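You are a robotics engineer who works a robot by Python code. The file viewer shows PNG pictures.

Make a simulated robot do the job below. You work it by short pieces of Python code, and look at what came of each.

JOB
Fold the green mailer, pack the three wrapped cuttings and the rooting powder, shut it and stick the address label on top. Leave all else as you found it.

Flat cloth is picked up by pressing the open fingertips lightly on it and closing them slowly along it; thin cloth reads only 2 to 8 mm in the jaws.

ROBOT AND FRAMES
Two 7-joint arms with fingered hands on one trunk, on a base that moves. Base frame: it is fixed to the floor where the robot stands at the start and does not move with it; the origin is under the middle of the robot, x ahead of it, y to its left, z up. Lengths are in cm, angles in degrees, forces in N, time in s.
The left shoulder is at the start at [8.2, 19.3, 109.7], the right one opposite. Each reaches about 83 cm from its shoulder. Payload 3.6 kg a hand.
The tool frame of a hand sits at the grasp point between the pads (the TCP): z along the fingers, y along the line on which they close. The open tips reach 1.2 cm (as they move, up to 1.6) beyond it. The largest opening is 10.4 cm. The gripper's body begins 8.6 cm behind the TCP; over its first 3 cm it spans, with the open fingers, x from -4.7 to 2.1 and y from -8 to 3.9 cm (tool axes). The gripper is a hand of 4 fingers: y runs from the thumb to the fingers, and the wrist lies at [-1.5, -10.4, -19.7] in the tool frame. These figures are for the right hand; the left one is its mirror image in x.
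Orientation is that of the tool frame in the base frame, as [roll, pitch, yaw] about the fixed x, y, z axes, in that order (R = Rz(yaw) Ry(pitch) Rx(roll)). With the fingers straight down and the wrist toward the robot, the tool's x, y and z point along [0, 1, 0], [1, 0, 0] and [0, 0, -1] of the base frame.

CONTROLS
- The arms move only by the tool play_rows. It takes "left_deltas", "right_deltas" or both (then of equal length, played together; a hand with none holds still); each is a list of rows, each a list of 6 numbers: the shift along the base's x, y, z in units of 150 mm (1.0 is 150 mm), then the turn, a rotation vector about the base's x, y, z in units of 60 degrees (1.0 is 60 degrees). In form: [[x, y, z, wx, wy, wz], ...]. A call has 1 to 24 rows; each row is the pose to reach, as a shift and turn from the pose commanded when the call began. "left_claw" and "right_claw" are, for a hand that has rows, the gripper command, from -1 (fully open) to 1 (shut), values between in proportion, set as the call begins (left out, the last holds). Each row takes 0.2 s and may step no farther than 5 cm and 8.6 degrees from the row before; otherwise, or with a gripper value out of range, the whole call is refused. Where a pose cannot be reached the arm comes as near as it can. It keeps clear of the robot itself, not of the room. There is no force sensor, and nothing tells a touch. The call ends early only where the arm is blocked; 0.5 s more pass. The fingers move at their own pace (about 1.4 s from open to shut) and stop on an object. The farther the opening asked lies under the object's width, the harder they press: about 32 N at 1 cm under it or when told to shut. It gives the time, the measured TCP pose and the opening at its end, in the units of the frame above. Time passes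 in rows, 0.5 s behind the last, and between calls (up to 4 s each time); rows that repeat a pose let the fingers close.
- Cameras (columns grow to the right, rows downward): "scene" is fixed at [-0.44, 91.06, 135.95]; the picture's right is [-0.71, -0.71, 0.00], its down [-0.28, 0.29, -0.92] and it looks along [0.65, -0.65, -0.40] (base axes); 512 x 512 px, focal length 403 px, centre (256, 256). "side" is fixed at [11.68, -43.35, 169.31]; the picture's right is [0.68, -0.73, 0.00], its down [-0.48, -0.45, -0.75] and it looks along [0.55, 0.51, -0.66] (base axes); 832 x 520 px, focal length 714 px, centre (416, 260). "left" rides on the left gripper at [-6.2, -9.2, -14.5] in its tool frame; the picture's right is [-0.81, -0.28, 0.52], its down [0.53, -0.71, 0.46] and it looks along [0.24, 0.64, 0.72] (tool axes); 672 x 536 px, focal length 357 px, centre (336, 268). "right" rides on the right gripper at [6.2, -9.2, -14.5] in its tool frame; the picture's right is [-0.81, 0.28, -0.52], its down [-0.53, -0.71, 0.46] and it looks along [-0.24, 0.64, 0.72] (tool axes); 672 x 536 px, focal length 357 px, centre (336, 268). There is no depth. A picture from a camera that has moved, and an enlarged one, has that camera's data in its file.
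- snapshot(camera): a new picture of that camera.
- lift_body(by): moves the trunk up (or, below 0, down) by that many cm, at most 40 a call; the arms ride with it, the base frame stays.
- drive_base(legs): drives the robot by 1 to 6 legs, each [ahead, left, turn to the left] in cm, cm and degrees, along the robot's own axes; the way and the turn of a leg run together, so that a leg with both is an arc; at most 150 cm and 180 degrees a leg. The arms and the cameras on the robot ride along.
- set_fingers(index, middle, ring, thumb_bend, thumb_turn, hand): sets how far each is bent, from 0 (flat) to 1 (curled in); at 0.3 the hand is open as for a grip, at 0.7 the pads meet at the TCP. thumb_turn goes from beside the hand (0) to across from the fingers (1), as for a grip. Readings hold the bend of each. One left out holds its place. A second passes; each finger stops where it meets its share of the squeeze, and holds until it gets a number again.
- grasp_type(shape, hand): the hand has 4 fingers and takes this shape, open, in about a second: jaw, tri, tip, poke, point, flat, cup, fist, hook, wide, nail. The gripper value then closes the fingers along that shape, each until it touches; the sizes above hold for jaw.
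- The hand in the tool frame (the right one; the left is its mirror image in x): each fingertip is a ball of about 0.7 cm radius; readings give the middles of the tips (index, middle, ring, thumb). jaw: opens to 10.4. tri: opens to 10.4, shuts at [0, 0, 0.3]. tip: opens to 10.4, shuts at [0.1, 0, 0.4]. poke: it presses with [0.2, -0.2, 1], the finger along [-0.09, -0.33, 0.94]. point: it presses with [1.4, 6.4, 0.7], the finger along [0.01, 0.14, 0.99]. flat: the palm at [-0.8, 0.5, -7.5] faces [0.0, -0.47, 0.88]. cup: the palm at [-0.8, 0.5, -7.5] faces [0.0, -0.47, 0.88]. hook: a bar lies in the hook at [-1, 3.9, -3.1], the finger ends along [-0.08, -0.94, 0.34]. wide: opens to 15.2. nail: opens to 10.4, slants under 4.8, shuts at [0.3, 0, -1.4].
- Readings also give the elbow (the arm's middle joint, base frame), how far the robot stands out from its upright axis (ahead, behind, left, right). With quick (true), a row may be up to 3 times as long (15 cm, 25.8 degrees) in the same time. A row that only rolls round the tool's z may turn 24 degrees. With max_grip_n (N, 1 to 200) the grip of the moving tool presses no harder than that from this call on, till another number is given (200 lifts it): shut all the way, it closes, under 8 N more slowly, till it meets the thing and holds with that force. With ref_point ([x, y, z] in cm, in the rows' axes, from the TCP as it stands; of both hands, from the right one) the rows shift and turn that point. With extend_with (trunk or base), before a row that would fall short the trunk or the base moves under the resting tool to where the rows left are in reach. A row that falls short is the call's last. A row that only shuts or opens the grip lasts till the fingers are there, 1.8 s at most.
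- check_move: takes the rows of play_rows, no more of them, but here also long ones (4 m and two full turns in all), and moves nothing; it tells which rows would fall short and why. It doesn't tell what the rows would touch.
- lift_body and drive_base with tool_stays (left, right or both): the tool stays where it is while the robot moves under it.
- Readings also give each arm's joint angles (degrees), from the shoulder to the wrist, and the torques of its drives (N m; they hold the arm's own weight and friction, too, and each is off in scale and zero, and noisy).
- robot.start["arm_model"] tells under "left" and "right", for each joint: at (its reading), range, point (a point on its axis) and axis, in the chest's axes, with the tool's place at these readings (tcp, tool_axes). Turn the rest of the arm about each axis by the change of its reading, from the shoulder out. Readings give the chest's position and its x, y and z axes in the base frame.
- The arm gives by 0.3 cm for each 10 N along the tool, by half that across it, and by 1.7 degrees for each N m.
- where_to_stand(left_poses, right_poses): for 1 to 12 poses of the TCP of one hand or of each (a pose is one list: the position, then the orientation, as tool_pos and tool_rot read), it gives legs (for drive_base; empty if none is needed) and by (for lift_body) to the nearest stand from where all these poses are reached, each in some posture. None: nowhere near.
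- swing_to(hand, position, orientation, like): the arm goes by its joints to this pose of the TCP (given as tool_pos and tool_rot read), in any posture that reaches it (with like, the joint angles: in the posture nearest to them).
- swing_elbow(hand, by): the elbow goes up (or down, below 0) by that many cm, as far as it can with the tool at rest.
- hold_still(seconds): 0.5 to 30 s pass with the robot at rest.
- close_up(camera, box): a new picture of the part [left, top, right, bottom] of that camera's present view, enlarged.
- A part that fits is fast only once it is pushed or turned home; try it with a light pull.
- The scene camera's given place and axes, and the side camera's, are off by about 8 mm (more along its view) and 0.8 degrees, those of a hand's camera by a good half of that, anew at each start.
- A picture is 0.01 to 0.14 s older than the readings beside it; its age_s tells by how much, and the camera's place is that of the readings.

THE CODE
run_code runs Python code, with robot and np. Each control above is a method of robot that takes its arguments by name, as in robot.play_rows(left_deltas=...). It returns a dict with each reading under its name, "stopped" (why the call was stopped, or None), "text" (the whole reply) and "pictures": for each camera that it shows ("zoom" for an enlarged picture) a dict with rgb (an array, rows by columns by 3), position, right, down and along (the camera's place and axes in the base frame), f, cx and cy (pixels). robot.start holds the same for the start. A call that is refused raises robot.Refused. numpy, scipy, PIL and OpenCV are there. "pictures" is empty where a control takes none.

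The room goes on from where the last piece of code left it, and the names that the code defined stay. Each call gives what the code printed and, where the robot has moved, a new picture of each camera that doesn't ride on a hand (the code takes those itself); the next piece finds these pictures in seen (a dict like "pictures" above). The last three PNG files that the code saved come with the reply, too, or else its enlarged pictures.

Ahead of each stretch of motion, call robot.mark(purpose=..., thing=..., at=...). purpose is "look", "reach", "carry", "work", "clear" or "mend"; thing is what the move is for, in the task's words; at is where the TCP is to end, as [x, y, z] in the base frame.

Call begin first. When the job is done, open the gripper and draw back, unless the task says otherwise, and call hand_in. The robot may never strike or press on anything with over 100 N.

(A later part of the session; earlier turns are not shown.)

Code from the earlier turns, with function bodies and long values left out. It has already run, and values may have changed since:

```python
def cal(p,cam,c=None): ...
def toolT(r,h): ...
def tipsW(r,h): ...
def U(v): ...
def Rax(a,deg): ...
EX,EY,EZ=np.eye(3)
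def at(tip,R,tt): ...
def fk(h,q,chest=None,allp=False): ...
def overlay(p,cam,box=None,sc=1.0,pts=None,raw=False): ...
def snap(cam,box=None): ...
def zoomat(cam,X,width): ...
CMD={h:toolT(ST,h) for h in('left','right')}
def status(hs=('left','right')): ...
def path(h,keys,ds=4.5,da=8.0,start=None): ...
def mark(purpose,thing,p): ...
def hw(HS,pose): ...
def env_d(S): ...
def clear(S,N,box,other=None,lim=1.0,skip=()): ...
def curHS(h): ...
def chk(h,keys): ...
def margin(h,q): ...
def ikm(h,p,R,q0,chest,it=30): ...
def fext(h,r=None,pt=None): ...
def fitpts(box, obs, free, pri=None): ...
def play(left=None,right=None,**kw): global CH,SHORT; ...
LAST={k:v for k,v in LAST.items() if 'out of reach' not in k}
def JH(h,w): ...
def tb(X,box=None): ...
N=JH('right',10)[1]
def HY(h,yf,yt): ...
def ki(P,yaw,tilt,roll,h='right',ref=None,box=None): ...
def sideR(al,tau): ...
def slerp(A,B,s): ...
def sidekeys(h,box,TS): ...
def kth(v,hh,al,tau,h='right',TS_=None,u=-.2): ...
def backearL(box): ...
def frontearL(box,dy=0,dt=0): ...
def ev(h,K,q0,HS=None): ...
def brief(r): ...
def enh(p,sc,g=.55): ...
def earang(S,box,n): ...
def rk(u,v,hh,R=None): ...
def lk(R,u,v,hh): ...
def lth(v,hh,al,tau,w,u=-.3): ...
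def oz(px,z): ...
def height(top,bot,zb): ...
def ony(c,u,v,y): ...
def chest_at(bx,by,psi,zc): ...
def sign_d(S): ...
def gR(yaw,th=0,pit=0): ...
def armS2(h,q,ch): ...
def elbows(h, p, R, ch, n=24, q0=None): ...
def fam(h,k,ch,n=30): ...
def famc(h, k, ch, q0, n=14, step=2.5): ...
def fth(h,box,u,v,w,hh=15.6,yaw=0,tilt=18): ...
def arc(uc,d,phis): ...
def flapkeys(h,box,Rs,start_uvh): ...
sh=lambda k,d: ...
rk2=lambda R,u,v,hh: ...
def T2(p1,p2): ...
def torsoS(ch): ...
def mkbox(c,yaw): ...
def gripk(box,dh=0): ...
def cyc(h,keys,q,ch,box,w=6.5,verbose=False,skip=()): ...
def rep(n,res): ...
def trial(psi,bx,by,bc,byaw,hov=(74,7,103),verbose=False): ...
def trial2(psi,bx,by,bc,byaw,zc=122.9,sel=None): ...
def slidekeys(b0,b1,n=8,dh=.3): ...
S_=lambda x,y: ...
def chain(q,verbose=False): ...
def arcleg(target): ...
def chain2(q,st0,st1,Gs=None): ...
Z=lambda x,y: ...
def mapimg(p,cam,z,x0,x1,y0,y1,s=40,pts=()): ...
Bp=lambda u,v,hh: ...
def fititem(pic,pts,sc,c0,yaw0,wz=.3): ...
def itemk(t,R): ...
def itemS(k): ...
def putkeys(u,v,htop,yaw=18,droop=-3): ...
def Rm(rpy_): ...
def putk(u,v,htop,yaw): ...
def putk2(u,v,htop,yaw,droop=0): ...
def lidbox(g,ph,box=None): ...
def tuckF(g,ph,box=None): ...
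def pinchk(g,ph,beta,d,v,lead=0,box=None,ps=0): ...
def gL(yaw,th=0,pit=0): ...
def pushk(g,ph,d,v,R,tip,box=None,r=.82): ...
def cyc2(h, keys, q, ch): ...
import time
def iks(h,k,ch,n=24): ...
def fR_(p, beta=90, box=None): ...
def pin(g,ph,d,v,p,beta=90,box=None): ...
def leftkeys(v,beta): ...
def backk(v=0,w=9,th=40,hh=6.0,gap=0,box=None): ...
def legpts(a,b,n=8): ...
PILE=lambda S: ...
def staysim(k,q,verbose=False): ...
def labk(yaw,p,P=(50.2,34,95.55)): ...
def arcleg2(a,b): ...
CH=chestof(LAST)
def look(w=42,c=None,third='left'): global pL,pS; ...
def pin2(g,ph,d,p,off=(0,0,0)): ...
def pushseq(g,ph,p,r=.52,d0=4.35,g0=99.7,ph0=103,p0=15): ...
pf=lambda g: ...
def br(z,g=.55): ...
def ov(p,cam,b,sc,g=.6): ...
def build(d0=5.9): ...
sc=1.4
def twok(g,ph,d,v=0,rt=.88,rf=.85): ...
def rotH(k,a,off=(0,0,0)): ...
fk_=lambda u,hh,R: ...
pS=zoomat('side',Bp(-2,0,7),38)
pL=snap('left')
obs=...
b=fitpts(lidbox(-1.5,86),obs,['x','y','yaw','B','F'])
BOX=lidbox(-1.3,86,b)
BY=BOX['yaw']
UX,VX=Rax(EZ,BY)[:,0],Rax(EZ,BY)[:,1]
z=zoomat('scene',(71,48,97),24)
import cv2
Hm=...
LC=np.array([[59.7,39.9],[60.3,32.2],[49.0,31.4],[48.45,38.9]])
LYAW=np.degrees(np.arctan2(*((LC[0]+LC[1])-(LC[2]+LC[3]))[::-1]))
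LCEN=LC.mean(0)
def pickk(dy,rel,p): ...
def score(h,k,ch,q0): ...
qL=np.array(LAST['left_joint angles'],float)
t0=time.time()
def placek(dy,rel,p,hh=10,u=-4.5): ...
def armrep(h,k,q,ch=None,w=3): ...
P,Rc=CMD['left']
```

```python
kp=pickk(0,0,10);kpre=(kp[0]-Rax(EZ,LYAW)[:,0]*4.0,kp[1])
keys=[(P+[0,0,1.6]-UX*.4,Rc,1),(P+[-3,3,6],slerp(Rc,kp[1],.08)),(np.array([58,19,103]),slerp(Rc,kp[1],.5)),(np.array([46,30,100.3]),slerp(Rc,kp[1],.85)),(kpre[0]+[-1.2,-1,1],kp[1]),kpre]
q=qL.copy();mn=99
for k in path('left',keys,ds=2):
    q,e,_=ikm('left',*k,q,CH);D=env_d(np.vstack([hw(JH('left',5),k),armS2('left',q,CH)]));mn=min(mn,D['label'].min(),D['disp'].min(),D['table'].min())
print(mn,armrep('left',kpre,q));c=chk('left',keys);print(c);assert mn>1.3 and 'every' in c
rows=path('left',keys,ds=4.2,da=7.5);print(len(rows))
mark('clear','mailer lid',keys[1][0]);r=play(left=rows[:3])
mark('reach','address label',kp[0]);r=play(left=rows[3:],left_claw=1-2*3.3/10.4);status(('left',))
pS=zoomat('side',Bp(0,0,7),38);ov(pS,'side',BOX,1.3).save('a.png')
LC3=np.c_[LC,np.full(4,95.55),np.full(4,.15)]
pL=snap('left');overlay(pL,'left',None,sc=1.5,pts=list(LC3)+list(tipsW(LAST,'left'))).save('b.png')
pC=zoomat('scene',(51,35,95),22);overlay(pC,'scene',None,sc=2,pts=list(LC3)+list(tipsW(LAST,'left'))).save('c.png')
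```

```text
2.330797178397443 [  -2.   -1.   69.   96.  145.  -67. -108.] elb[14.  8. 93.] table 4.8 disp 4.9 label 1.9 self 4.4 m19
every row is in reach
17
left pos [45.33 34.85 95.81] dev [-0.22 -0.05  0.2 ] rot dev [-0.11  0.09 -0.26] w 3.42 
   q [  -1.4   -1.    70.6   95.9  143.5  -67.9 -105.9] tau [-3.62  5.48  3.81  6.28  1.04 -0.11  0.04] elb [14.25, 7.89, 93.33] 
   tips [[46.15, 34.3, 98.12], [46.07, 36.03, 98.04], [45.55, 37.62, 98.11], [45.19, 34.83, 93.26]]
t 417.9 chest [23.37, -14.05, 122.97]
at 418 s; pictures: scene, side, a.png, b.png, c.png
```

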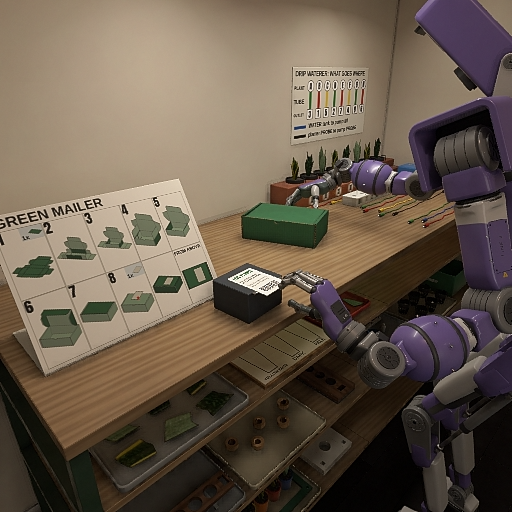

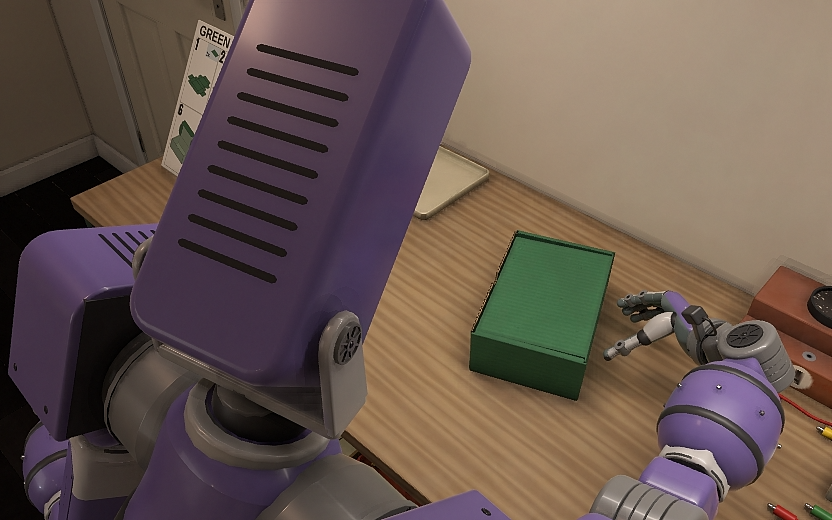

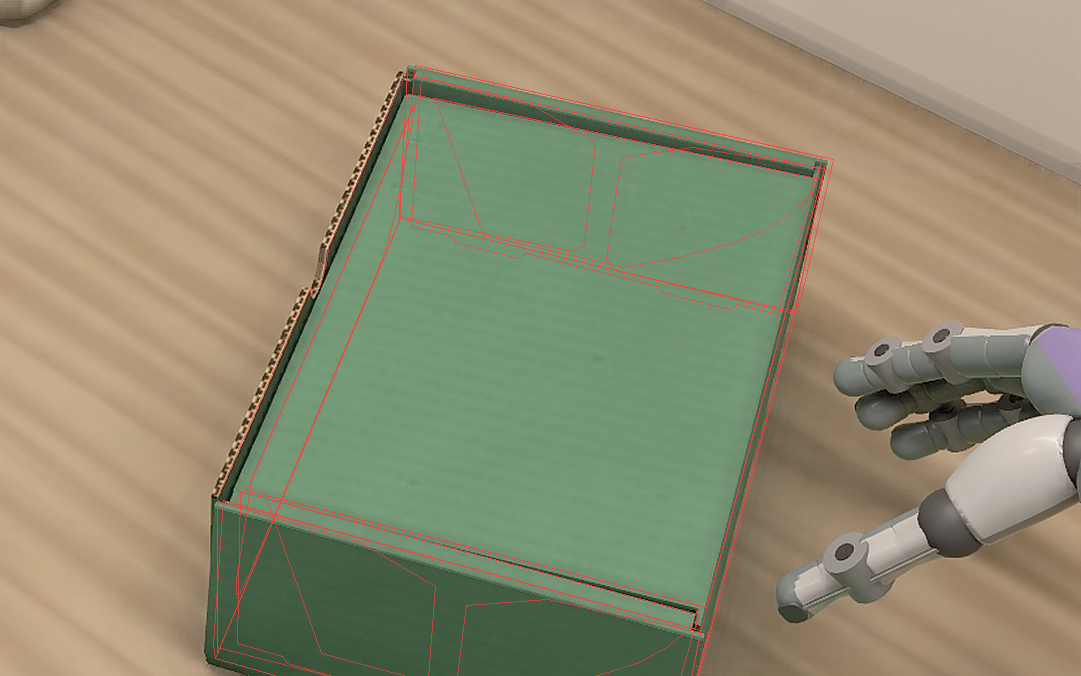

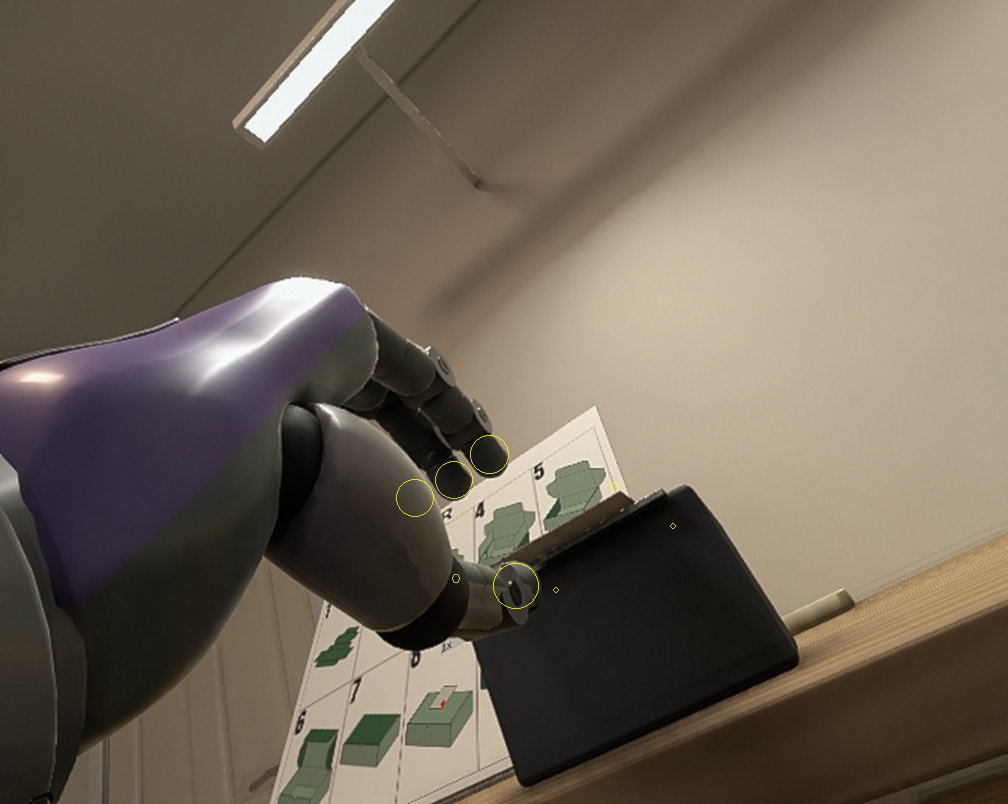

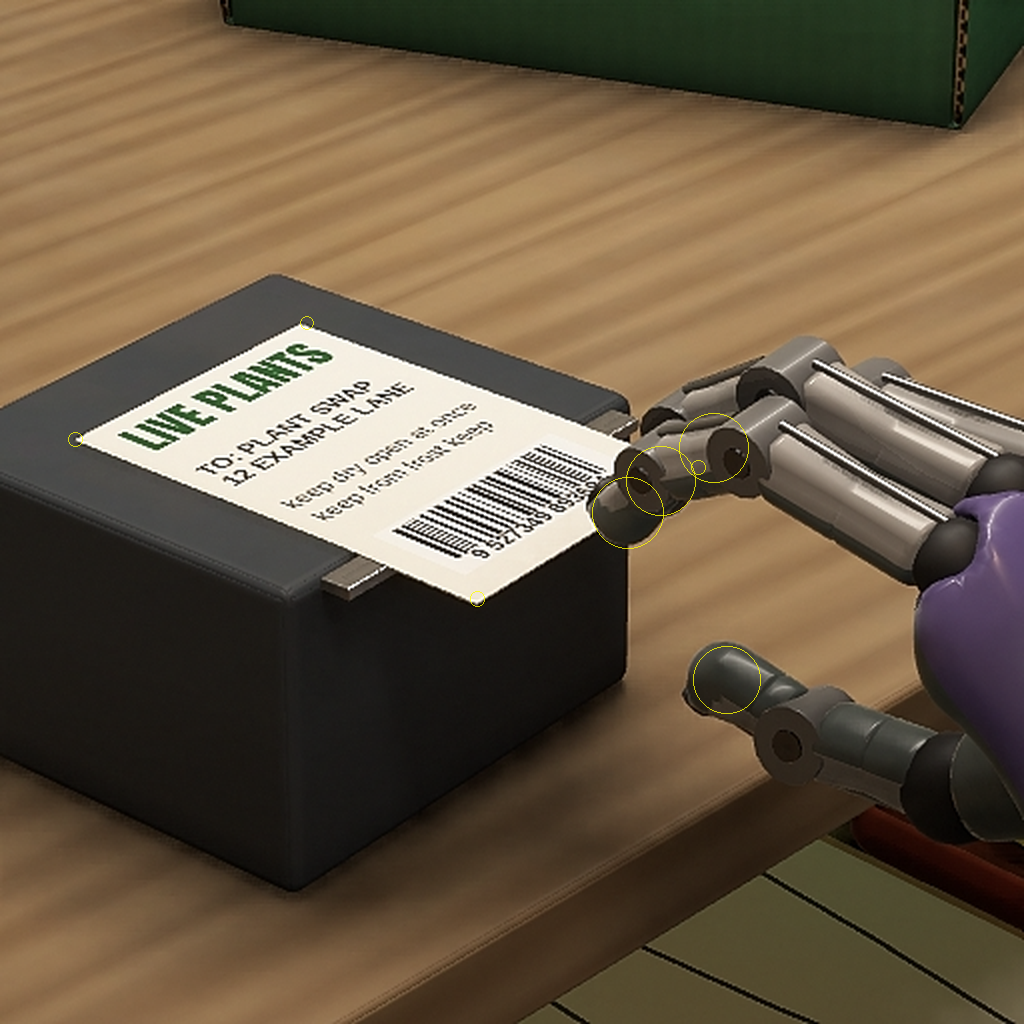

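```python
kq=(kp[0]+[.05,0,-.15],kp[1])
r=play(left=path('left',[(*kq,3)]));print(toolT(LAST,'left')[0]-kp[0])
r=play(left=[kq]*4,left_claw=1,max_grip_n=10);status(('left',));print(np.array(LAST['left_fingertips']),fext('left')[0])
pL=zoomat('left',kp[0]+[1,0,0],14);enh(pL,1.4,.6).save('b.png')
pC=zoomat('scene',(52,35,95),22);overlay(pC,'scene',None,sc=2,pts=list(LC3)).save('c.png')
```

```text
[-0.04  0.19 -0.11]
left pos [49.56 35.3  95.65] dev [-0.02  0.09  0.19] rot dev [-0.    0.   -0.06] w 0.0 
   q [   3.1    1.1   67.7   94.7  140.1  -64.6 -106.6] tau [-1.55  5.78  2.63  4.88  0.3  -0.21 -0.04] elb [16.92, 8.88, 92.64] 
   tips [[49.98, 34.75, 95.99], [49.94, 36.38, 96.07], [49.43, 38.11, 96.06], [49.75, 35.34, 94.9]]
t 421.5 chest [23.51, -13.98, 122.93]
[[-0.58  0.4   0.31]
 [ 1.05  0.49  0.38]
 [ 2.81  0.42  0.02]
 [ 0.03 -0.71  0.32]] [1.43 0.39 4.9 ]
at 421 s; pictures: scene, side, b.png, c.png
```

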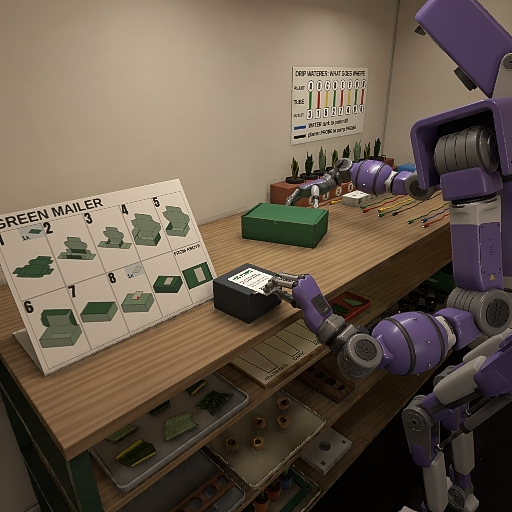

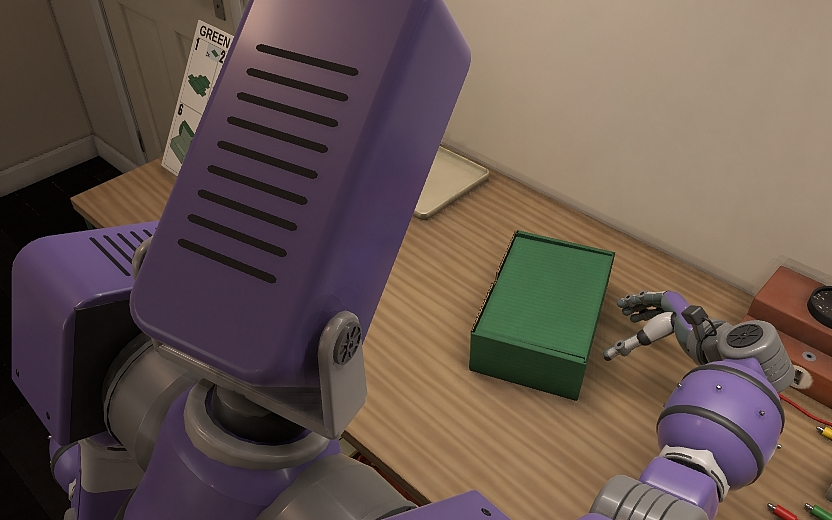

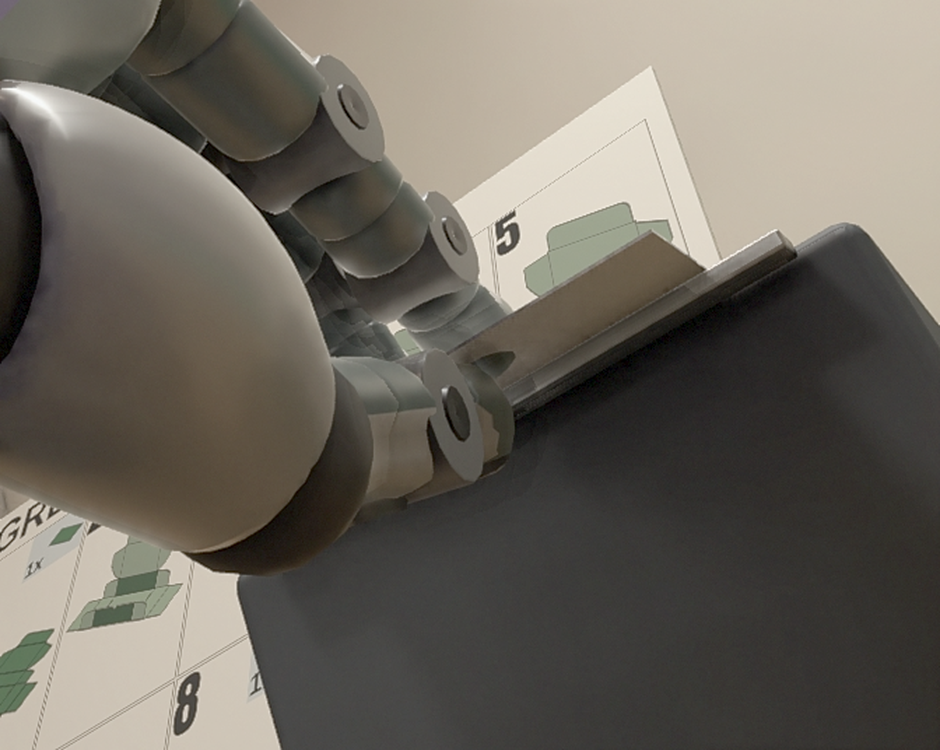

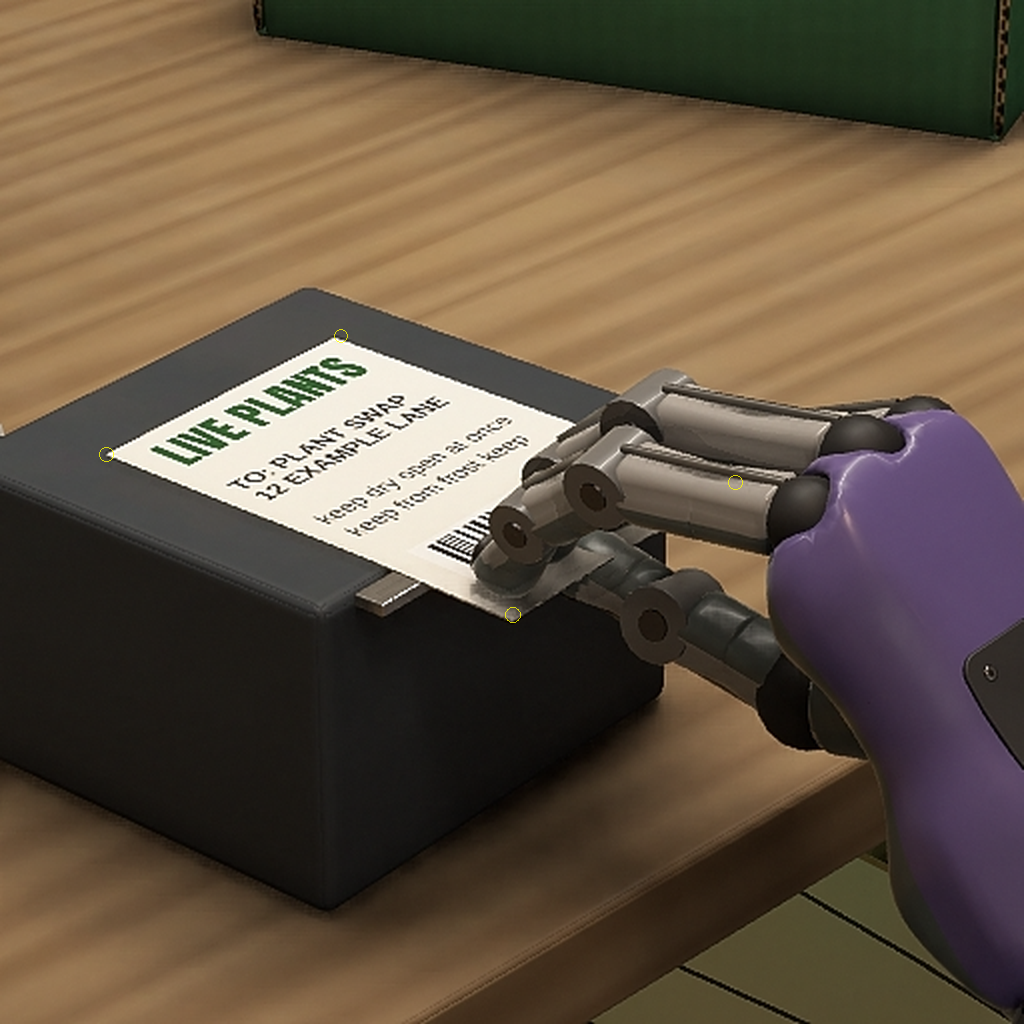

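```python
P,Rc=CMD['left'];LX=Rax(EZ,LYAW)[:,0]
mark('carry','address label',placek(0,0,25)[0])
rows=[(P+[0,0,dz]-LX*dx,Rc) for dx,dz in((.15,.45),(.45,.9),(.9,1.5),(1.4,2.3))]
r=play(left=rows);status(('left',));print(np.array(LAST['left_fingertips']),fext('left')[0])
pL=zoomat('left',CMD['left'][0]+[3,0,0],20);enh(pL,1.4,.6).save('b.png')
pC=zoomat('scene',(52,35,96),22);overlay(pC,'scene',None,sc=2,pts=list(LC3)).save('c.png')
```

```text
left pos [48.03 35.01 97.7 ] dev [-0.16 -0.09 -0.06] rot dev [-0.01  0.1  -0.06] w 0.0 
   q [   0.7    0.    69.3   99.8  140.5  -63.  -103.1] tau [-1.77  5.84  3.81  5.96  1.26 -0.21 -0.06] elb [15.38, 8.62, 92.86] 
   tips [[48.45, 34.46, 98.04], [48.41, 36.15, 98.01], [47.76, 37.7, 97.95], [48.22, 35.05, 96.94]]
t 422.7 chest [23.52, -13.97, 122.92]
[[-0.58  0.4   0.31]
 [ 1.11  0.39  0.41]
 [ 2.7   0.24 -0.1 ]
 [ 0.03 -0.71  0.32]] [ 3.83 -0.19  1.19]
at 423 s; pictures: scene, side, b.png, c.png
```

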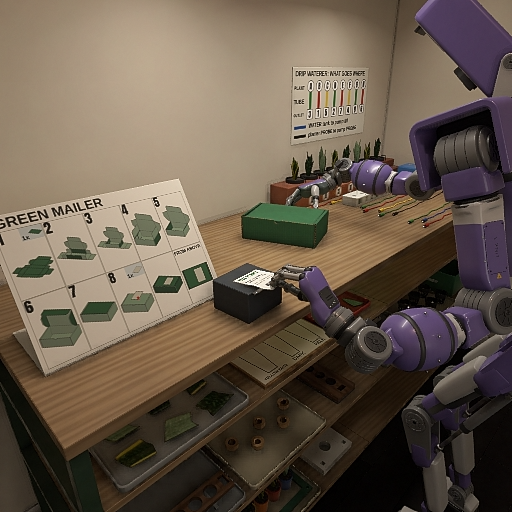

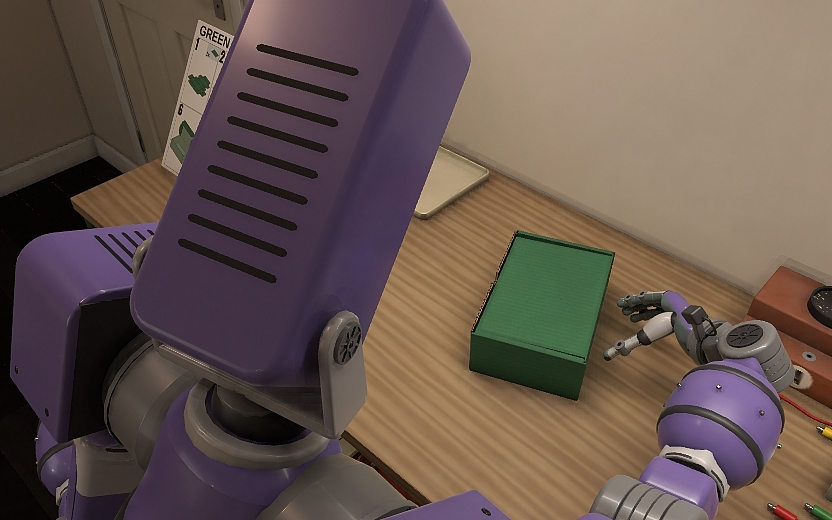

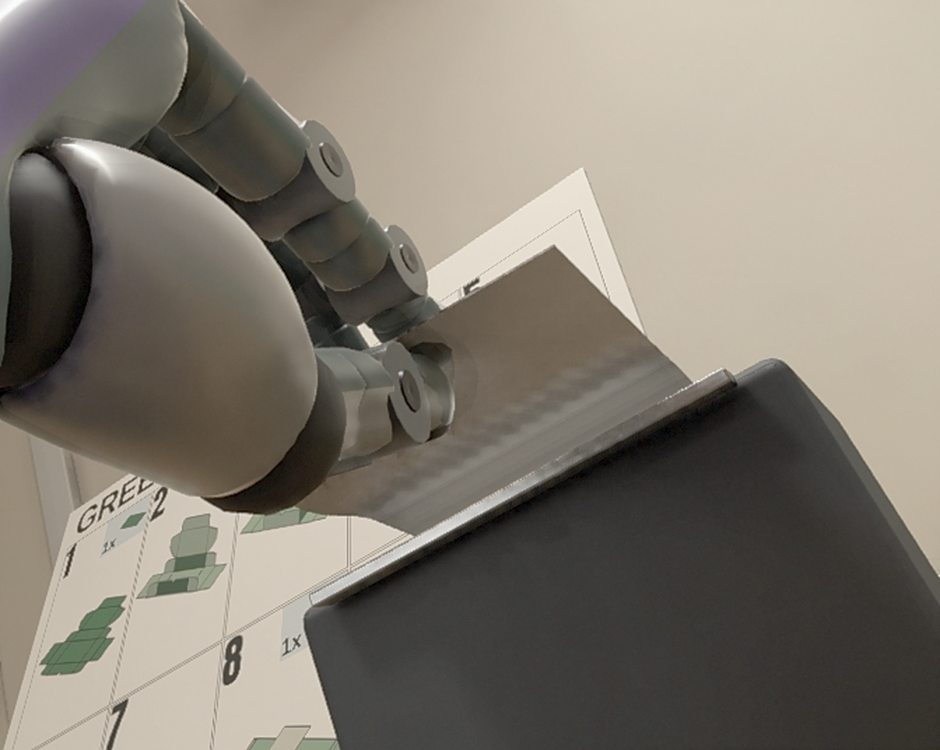

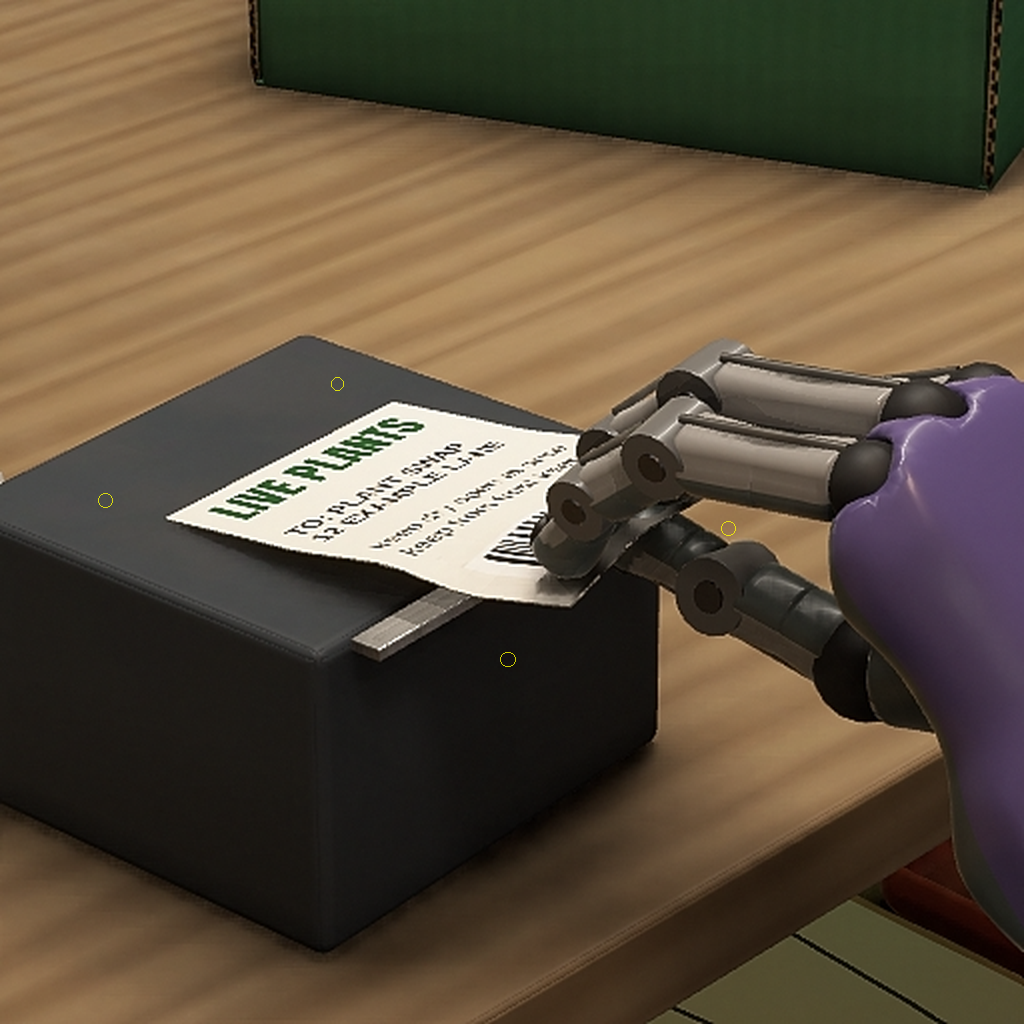

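```python
P,Rc=CMD['left'];kpl=placek(0,0,24,10.2)
keys=[(P+[0,0,2],Rc,1),(P+[.3,-1,5.5],slerp(Rc,kpl[1],.05)),(np.array([51,28,105]),slerp(Rc,kpl[1],.25)),(np.array([60,17,105]),slerp(Rc,kpl[1],.6)),(np.array([71,7,104.5]),slerp(Rc,kpl[1],.9)),(placek(0,0,24,14.5,-6.5))]
q=np.array(LAST['left_joint angles'],float)
for k in path('left',keys+[kpl],ds=6,da=12):
    q,e,_=ikm('left',*k,q,CH);print('  ',k[0].round(0),'e%.1f'%e,armrep('left',k,q))
print(chk('left',keys+[kpl]))
r=play(left=path('left',keys[:3],ds=3,da=6));status(('left',))
pC=zoomat('scene',CMD['left'][0]+[4,-1,-1],24);enh(pC,2,.8).save('c.png')
pL=snap('left');enh(pL,1.4,.7).save('b.png')
```

```text
[ 48.  35. 100.] e0.0 [  -0.    0.   70.  104.  140.  -60. -100.] elb[15.  9. 93.] table 8.6 disp 3.3 label 1.0 self 5.0 m23
   [ 48.  34. 103.] e0.0 [ -3.   2.  70. 109. 140. -57. -95.] elb[14. 10. 94.] table 12.1 disp 5.5 label 4.5 self 6.1 m24
   [ 50.  31. 104.] e0.0 [ -5.   4.  67. 112. 140. -59. -92.] elb[13. 11. 94.] table 12.9 disp 5.8 label 5.3 self 7.0 m24
   [ 51.  28. 105.] e0.0 [ -6.   7.  64. 114. 139. -60. -89.] elb[13. 12. 95.] table 13.9 disp 6.5 label 6.8 self 8.3 m25
   [ 54.  24. 105.] e0.0 [ -5.  11.  57. 115. 137. -60. -86.] elb[14. 14. 95.] table 12.6 disp 7.6 label 6.8 self 10.4 m27
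   [ 57.  21. 105.] e0.0 [ -2.  16.  50. 114. 135. -60. -84.] elb[16. 17. 95.] table 10.8 disp 6.8 label 5.0 self 12.9 m29
   [ 60.  17. 105.] e0.0 [  2.  22.  42. 112. 133. -61. -82.] elb[19. 19. 95.] table 9.2 disp 4.8 label 2.9 self 15.7 m31
   [ 64.  14. 105.] e0.0 [ 10.  27.  33. 108. 131. -61. -81.] elb[23. 21. 95.] table 6.3 disp 2.2 label 1.0 self 17.6 m33
   [ 67.  10. 105.] e0.0 [ 19.  31.  23. 101. 130. -62. -80.] elb[28. 22. 96.] table 4.8 disp 0.3 label -0.6 self 18.6 m34
   [ 71.   7. 104.] e0.0 [ 31.  33.  12.  92. 130. -65. -79.] elb[33. 22. 97.] table 4.7 disp -0.6 label 0.3 self 19.3 m34
   [ 74.   4. 104.] e0.0 [ 40.  31.   5.  84. 128. -67. -81.] elb[37. 21. 97.] table 4.5 disp 0.6 label 2.1 self 19.1 m36
   [ 77.   1. 103.] e0.0 [ 49.  28.  -2.  74. 126. -70. -84.] elb[42. 19. 99.] table 4.6 disp 2.8 label 4.4 self 18.4 m38
   [78. -1. 98.] e0.0 [ 50.  24.  -3.  66. 125. -72. -91.] elb[42. 17. 98.] table 1.9 disp 4.0 label 5.8 self 17.5 m39
every row is in reach
left pos [ 50.76  28.13 105.  ] dev [-0.24  0.13  0.  ] rot dev [ 0.19 -0.06 -0.11] w 0.0 
   q [ -6.6   7.4  63.4 114.1 140.2 -59.9 -89.3] tau [-1.62  6.5   5.15  5.3   1.26 -0.04 -0.04] elb [12.42, 12.39, 94.85] 
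   tips [[51.0, 27.46, 105.3], [51.44, 29.27, 105.3], [51.35, 30.75, 105.35], [50.92, 28.15, 104.24]]
t 424.5 chest [23.41, -14.02, 122.99]
at 424 s; pictures: scene, side, c.png, b.png
```

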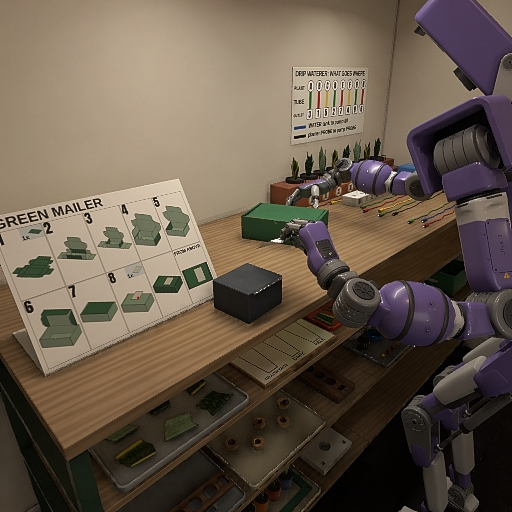

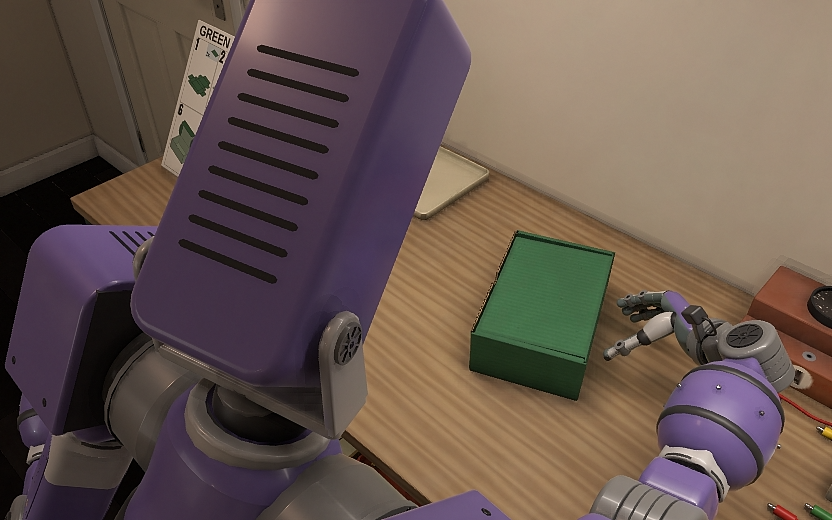

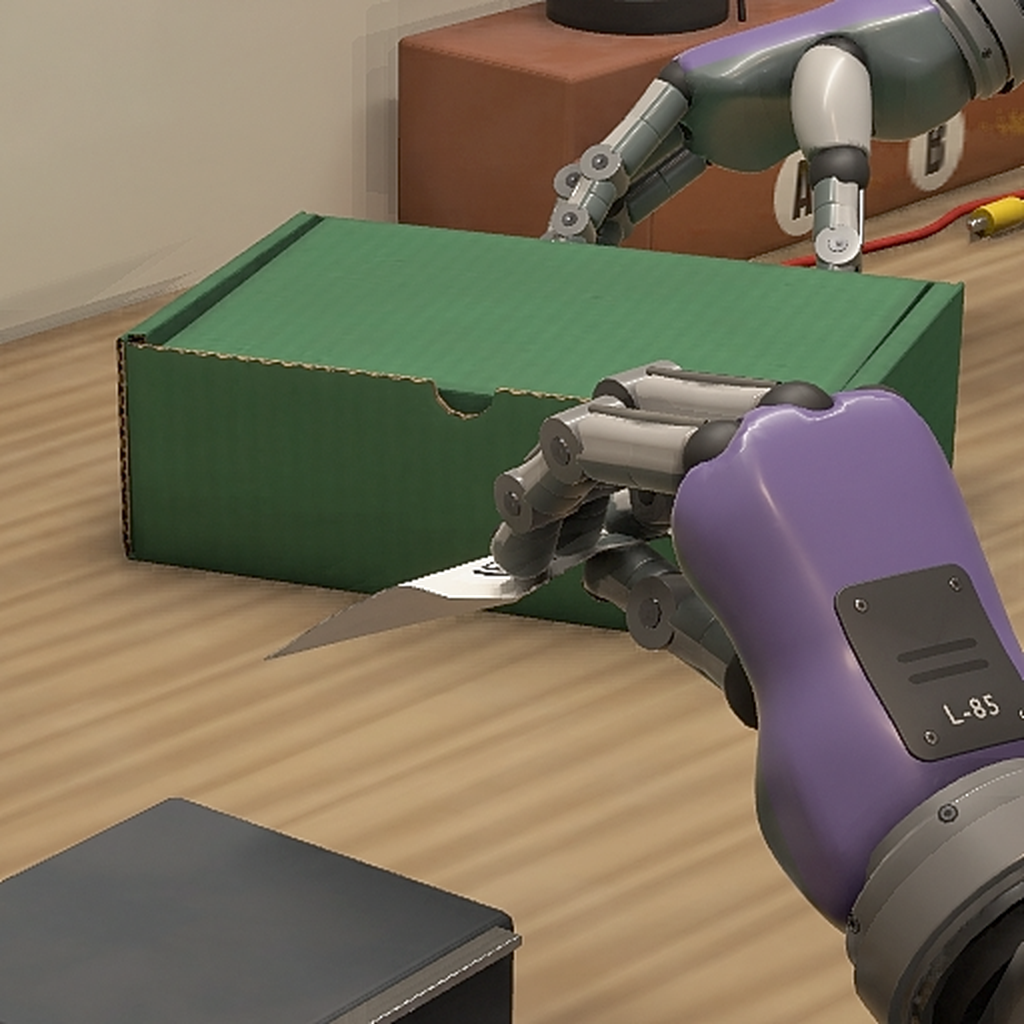

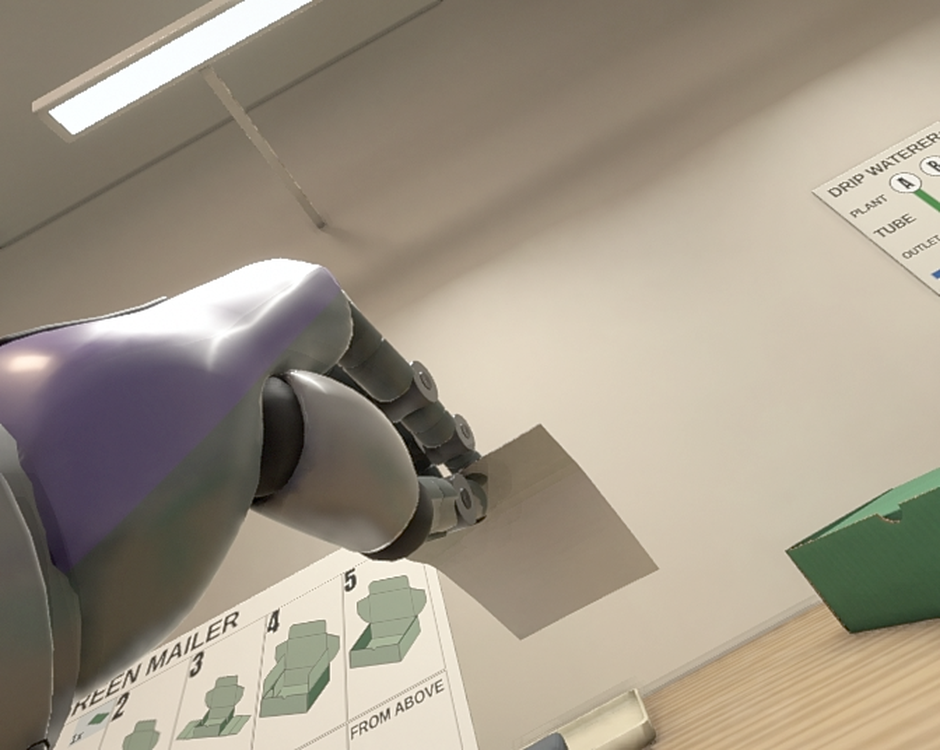

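```python
def tri2(*obs):
    A=np.zeros((3,3));bb=np.zeros(3);L_=[]
    for p,cam,px in obs:
        c=cal(p,cam);d=U(c['along']+c['right']*(px[0]-c['cx'])/c['f']+c['down']*(px[1]-c['cy'])/c['f']);M=np.eye(3)-np.outer(d,d);A+=M;bb+=M@c['position'];L_.append((M,c['position']))
    X=np.linalg.solve(A,bb);return X,[round(float(np.linalg.norm(M@(X-o))),2) for M,o in L_]
X,e=tri2((pC,'scene',(267/2,658/2)),(pL,'left',(521/1.4,639/1.4)));p,R=toolT(LAST,'left');print(X,e,'tool',R.T@(X-p))
Xt=R.T@(X-p);c=cal(pL,'left')
def onplane(px,o,n): d=c['along']+c['right']*(px[0]-c['cx'])/c['f']+c['down']*(px[1]-c['cy'])/c['f'];return c['position']+d*np.dot(o-c['position'],n)/np.dot(d,n)
for name,px in(('far right',(658,568)),('near right',(541,424)),('kink',(578,464))):
    for xt in(-3.6,-3.85,-4.1):print(name,(R.T@(onplane(np.array(px)/1.4,p+R[:,0]*xt,R[:,0])-p)).round(2))
print(np.degrees(np.arcsin(-R[2,2])))
```

```text
[60.46 29.89 99.66] [0.07, 0.07] tool [ 3.81 -3.25 10.04]
far right [-3.6  -3.2  10.14]
far right [-3.85 -3.69  8.09]
far right [-4.1  -4.18  6.04]
near right [-3.6   0.46  0.52]
near right [-3.85 -0.34 -0.74]
near right [-4.1  -1.13 -1.99]
kink [-3.6  -0.03  3.7 ]
kink [-3.85 -0.78  2.18]
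kink [-4.1  -1.54  0.67]
13.292553757516735
at 424 s; pictures: none, as the robot has not moved
```

```python
VL=-2.0
def lab(u,hh,p): return at(Bp(u,VL,hh),gR(BY,0,90-p),[.05,-.15,.35])
kA=lab(-3.2,14.3,15);Rc=CMD['left'][1]
keysL=[(np.array([58,16,108.5]),slerp(Rc,kA[1],.45)),(np.array([68,4.5,108.5]),slerp(Rc,kA[1],.8)),(lab(-4.5,17,14)),kA]
lay=[lab(-3.5,13,17),lab(-3.9,11.8,20),lab(-4.25,10.7,23),lab(-4.45,9.9,26)]
q=np.array(LAST['left_joint angles'],float)
for k in path('left',keysL+lay,ds=5,da=12):
    q,e,_=ikm('left',*k,q,CH);print('  ',k[0].round(0),'e%.1f'%e,armrep('left',k,q,w=0),clear(hw(curHS('left'),k),N,BOX,lim=1.5),'far',tb(k[0]+k[1]@[0,-3.25,10.04])[0].round(1))
RP=gR(BY+90,5,0);TR=np.array([[.63,2.2,.42],[-1.1,2.2,.45],[-2.72,2.25,0],[0,-2.25,.32]])
def rpress(u,hh,v=VL): return at(Bp(u,v,hh),RP,[0,0,.43])
Pr,Rr=CMD['right']
keysR=[(Pr+UX*.6+[0,0,3],slerp(Rr,RP,.1)),(Bp(9.5,VL-.5,12),slerp(Rr,RP,.55)),rpress(6,13)]
rep('right',cyc('right',keysR+[rpress(3.3,10),rpress(3.3,8.6),rpress(-3.5,8.6)],np.array(LAST['right_joint angles'],float),CH,BOX,w=4,verbose=True))
print(chk('left',keysL+lay),chk('right',keysR+[rpress(3.3,8.6)]))
```

```text
[ 53.  24. 106.] e0.0 [ -6.  11.  58. 117. 139. -59. -86.] elb[13. 14. 95.] table 13.6 disp 9.8 label 7.8 self 10.0 m25  far [-31.2  -8.8  12.6]
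   [ 56.  20. 107.] e0.0 [ -4.  15.  52. 119. 138. -58. -83.] elb[15. 16. 95.] table 12.6 disp 8.9 label 7.1 self 12.0 m25  far [-25.8  -9.1  13.7]
   [ 58.  16. 108.] e0.0 [ -0.  20.  45. 119. 136. -57. -80.] elb[17. 18. 95.] table 11.5 disp 7.9 label 5.6 self 14.4 m25  far [-20.5  -9.6  14.9]
   [ 60.  13. 108.] e0.0 [  4.  22.  38. 118. 135. -56. -79.] elb[20. 19. 95.] table 9.1 disp 5.6 label 4.1 self 15.9 m26  far [-16.5  -9.   14.8]
   [ 63.  10. 108.] e0.0 [ 10.  25.  31. 115. 133. -55. -78.] elb[23. 20. 95.] table 7.1 disp 4.0 label 3.4 self 16.9 m29  far [-12.7  -8.5  14.8]
   [ 66.   7. 108.] e0.0 [ 16.  27.  23. 111. 132. -55. -78.] elb[26. 20. 95.] table 5.7 disp 3.1 label 2.6 self 17.3 m32  far [-8.8 -8.  14.8]
   [ 68.   4. 108.] e0.0 [ 24.  28.  16. 106. 131. -56. -78.] elb[30. 20. 95.] table 4.5 disp 2.2 label 3.2 self 17.6 m33  far [-5.1 -7.5 14.8]
   [ 71.   3. 107.] e0.0 [ 32.  27.  10.  96. 131. -60. -81.] elb[34. 19. 95.] table 3.7 disp 2.4 label 3.8 self 17.5 m33  far [-1.9 -5.7 13.7]
   [ 75.   1. 106.] e0.0 [ 41.  25.   5.  85. 131. -64. -84.] elb[38. 18. 96.] table 3.4 disp 3.5 label 5.1 self 17.4 m33  far [ 1.1 -3.9 12.7]
   [ 78.  -1. 105.] e0.0 [ 50.  22.   0.  71. 131. -70. -88.] elb[43. 16. 98.] table 3.5 disp 4.9 label 6.8 self 17.2 m33  far [ 4.2 -2.1 11.6]
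   [ 78.  -2. 103.] e0.0 [ 51.  20.  -1.  66. 130. -72. -92.] elb[43. 15. 98.] table 2.2 disp 5.7 label 7.7 self 16.8 m34  far [ 5.4 -2.1  8.8]
   [ 78.  -2. 101.] e0.0 [ 51.  21.  -2.  65. 129. -72. -92.] elb[43. 16. 98.] table 1.9 disp 5.3 label 7.2 self 17.0 m35  far [ 4.9 -2.   7.2]
   [ 78.  -2. 100.] e0.0 [ 50.  22.  -3.  66. 128. -72. -92.] elb[43. 16. 98.] table 2.0 disp 4.7 label 6.6 self 17.2 m36  far [ 4.1 -2.1  5.6]
   [78. -1. 99.] e0.0 [ 50.  24.  -4.  66. 126. -71. -91.] elb[42. 17. 98.] table 2.1 disp 4.2 label 6.1 self 17.5 m38  far [ 3.5 -2.1  4.1]
   [78. -1. 98.] e0.0 [ 50.  25.  -5.  67. 125. -71. -90.] elb[42. 17. 98.] table 2.4 disp 3.9 label 5.8 self 17.7 m39 F:1.30(th2) lid:1.05(thT) tuck:1.35(th2) far [ 2.9 -2.1  2.9]
    [ 84. -16.  97.] [ 77.   6. -18.  51.  65. -70.   1.] elb [ 51. -37. 106.] e 0.0 sign 50.7
    [ 83. -15. 100.] [ 79.   7. -29.  69.  49. -76.  14.] elb [ 51. -37. 107.] e 0.0 sign 49.5
    [ 82. -11. 101.] [ 84.   3. -41.  73.  35. -82.  20.] elb [ 53. -34. 109.] e 0.0 sign 45.3
    [81. -9. 98.] [ 81.   1. -44.  73.  31. -79.  22.] elb [ 52. -33. 108.] e 0.0 sign 42.7
    [81. -9. 97.] [ 80.   1. -44.  73.  31. -78.  22.] elb [ 52. -33. 107.] e 0.0 sign 42.6
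    [79. -2. 97.] [ 80.  -6. -48.  72.  26. -79.  29.] elb [ 51. -29. 107.] e 0.0 sign 36.4
   right [ 80.  -6. -48.  72.  26. -79.  29.] lid -0.5 B 1.0 tuck 2.7 F 3.3 | m17(j2) e0.0 tot51
every row is in reach every row is in reach
at 424 s; pictures: scene, side
```

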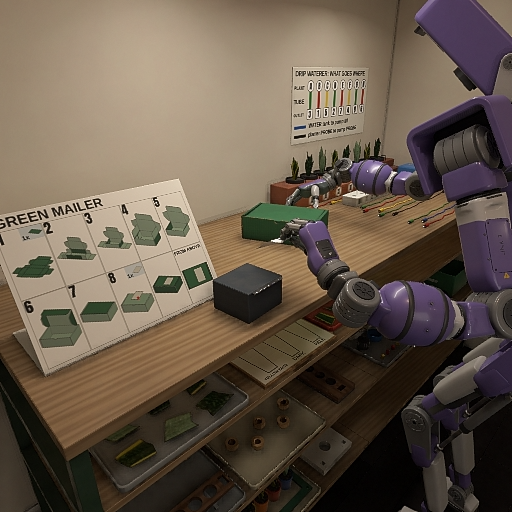

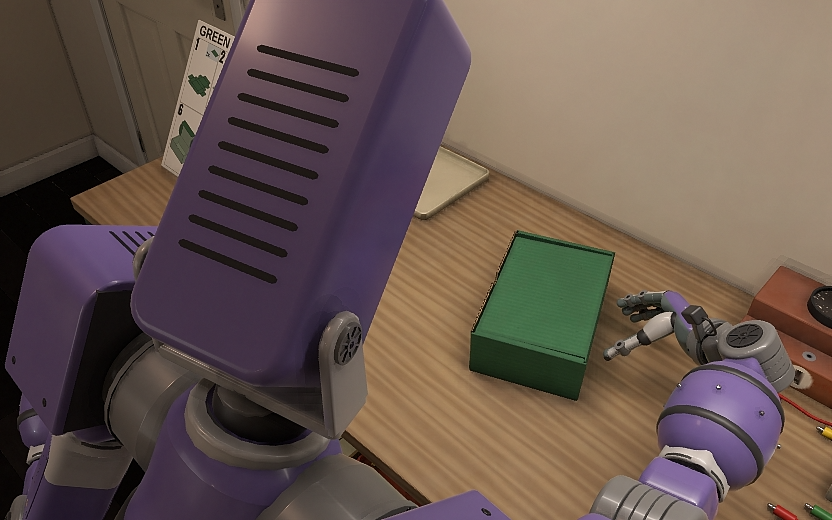

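```python
kA=lab(-3.1,14.3,16)
keysL=[(np.array([58,15.5,109]),slerp(Rc,kA[1],.45)),(np.array([68,4,109]),slerp(Rc,kA[1],.8)),lab(-4.5,17,15),(*kA,2)]
keysR=[(Pr+UX*.8+[0,0,3],slerp(Rr,RP,.1)),(Bp(10.5,VL-.5,12),slerp(Rr,RP,.55)),rpress(8.5,13)]
rowsL=path('left',keysL,ds=3.6,da=6);rowsR=path('right',keysR,ds=1.5,da=4.5);print(len(rowsL),len(rowsR))
r=play(left=rowsL,right=rowsR,right_claw=1-2*3.2/15.2);status()
q=np.array(LAST['left_joint angles']);print(armrep('left',CMD['left'],q,w=0))
TGT=[[*Bp(u,VL+v,7.85),.12] for u in(-5.65,5.65) for v in(-3.8,3.8)]
pS=zoomat('side',Bp(0,-2,9),34);overlay(pS,'side',None,sc=1.4,pts=TGT).save('a.png')
pL=zoomat('left',Bp(1,-2,10),24);overlay(pL,'left',None,sc=1.4,pts=TGT).save('b.png')
pR=snap('right');overlay(pR,'right',None,sc=1.4,pts=TGT).save('c.png')
```

```text
16 13
left pos [ 78.3   -2.44 102.63] dev [-0.23 -0.04  0.07] rot dev [-0.11 -0.26 -0.18] w 0.0 
   q [ 50.8  19.9   0.3  67.3 127.7 -72.2 -90.2] tau [15.12  4.94  3.18  6.32  1.19  0.07  0.04] elb [42.69, 14.74, 97.46] 
   tips [[77.91, -3.04, 102.93], [79.55, -2.47, 102.93], [80.79, -1.4, 102.9], [78.37, -2.53, 101.86]]
right pos [ 83.16 -13.36 101.39] dev [ 0.08  0.07 -0.06] rot dev [-0.08  0.18  0.04] w 3.32 
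   q [ 84.4   4.1 -39.1  71.8  35.6 -81.7  16.6] tau [15.82 -0.68  6.    3.85  0.05  0.55 -0.11] elb [52.5, -35.06, 109.23] 
   tips [[85.04, -11.96, 101.01], [85.77, -13.44, 100.84], [86.42, -15.05, 101.07], [80.96, -14.24, 101.04]]
t 428.1 chest [23.42, -14.03, 123.02]
[ 51.  20.   0.  67. 128. -72. -90.] elb[43. 15. 98.] table 2.4 disp 5.8 label 7.8 self 16.7 m36
at 428 s; pictures: scene, side, a.png, b.png, c.png
```

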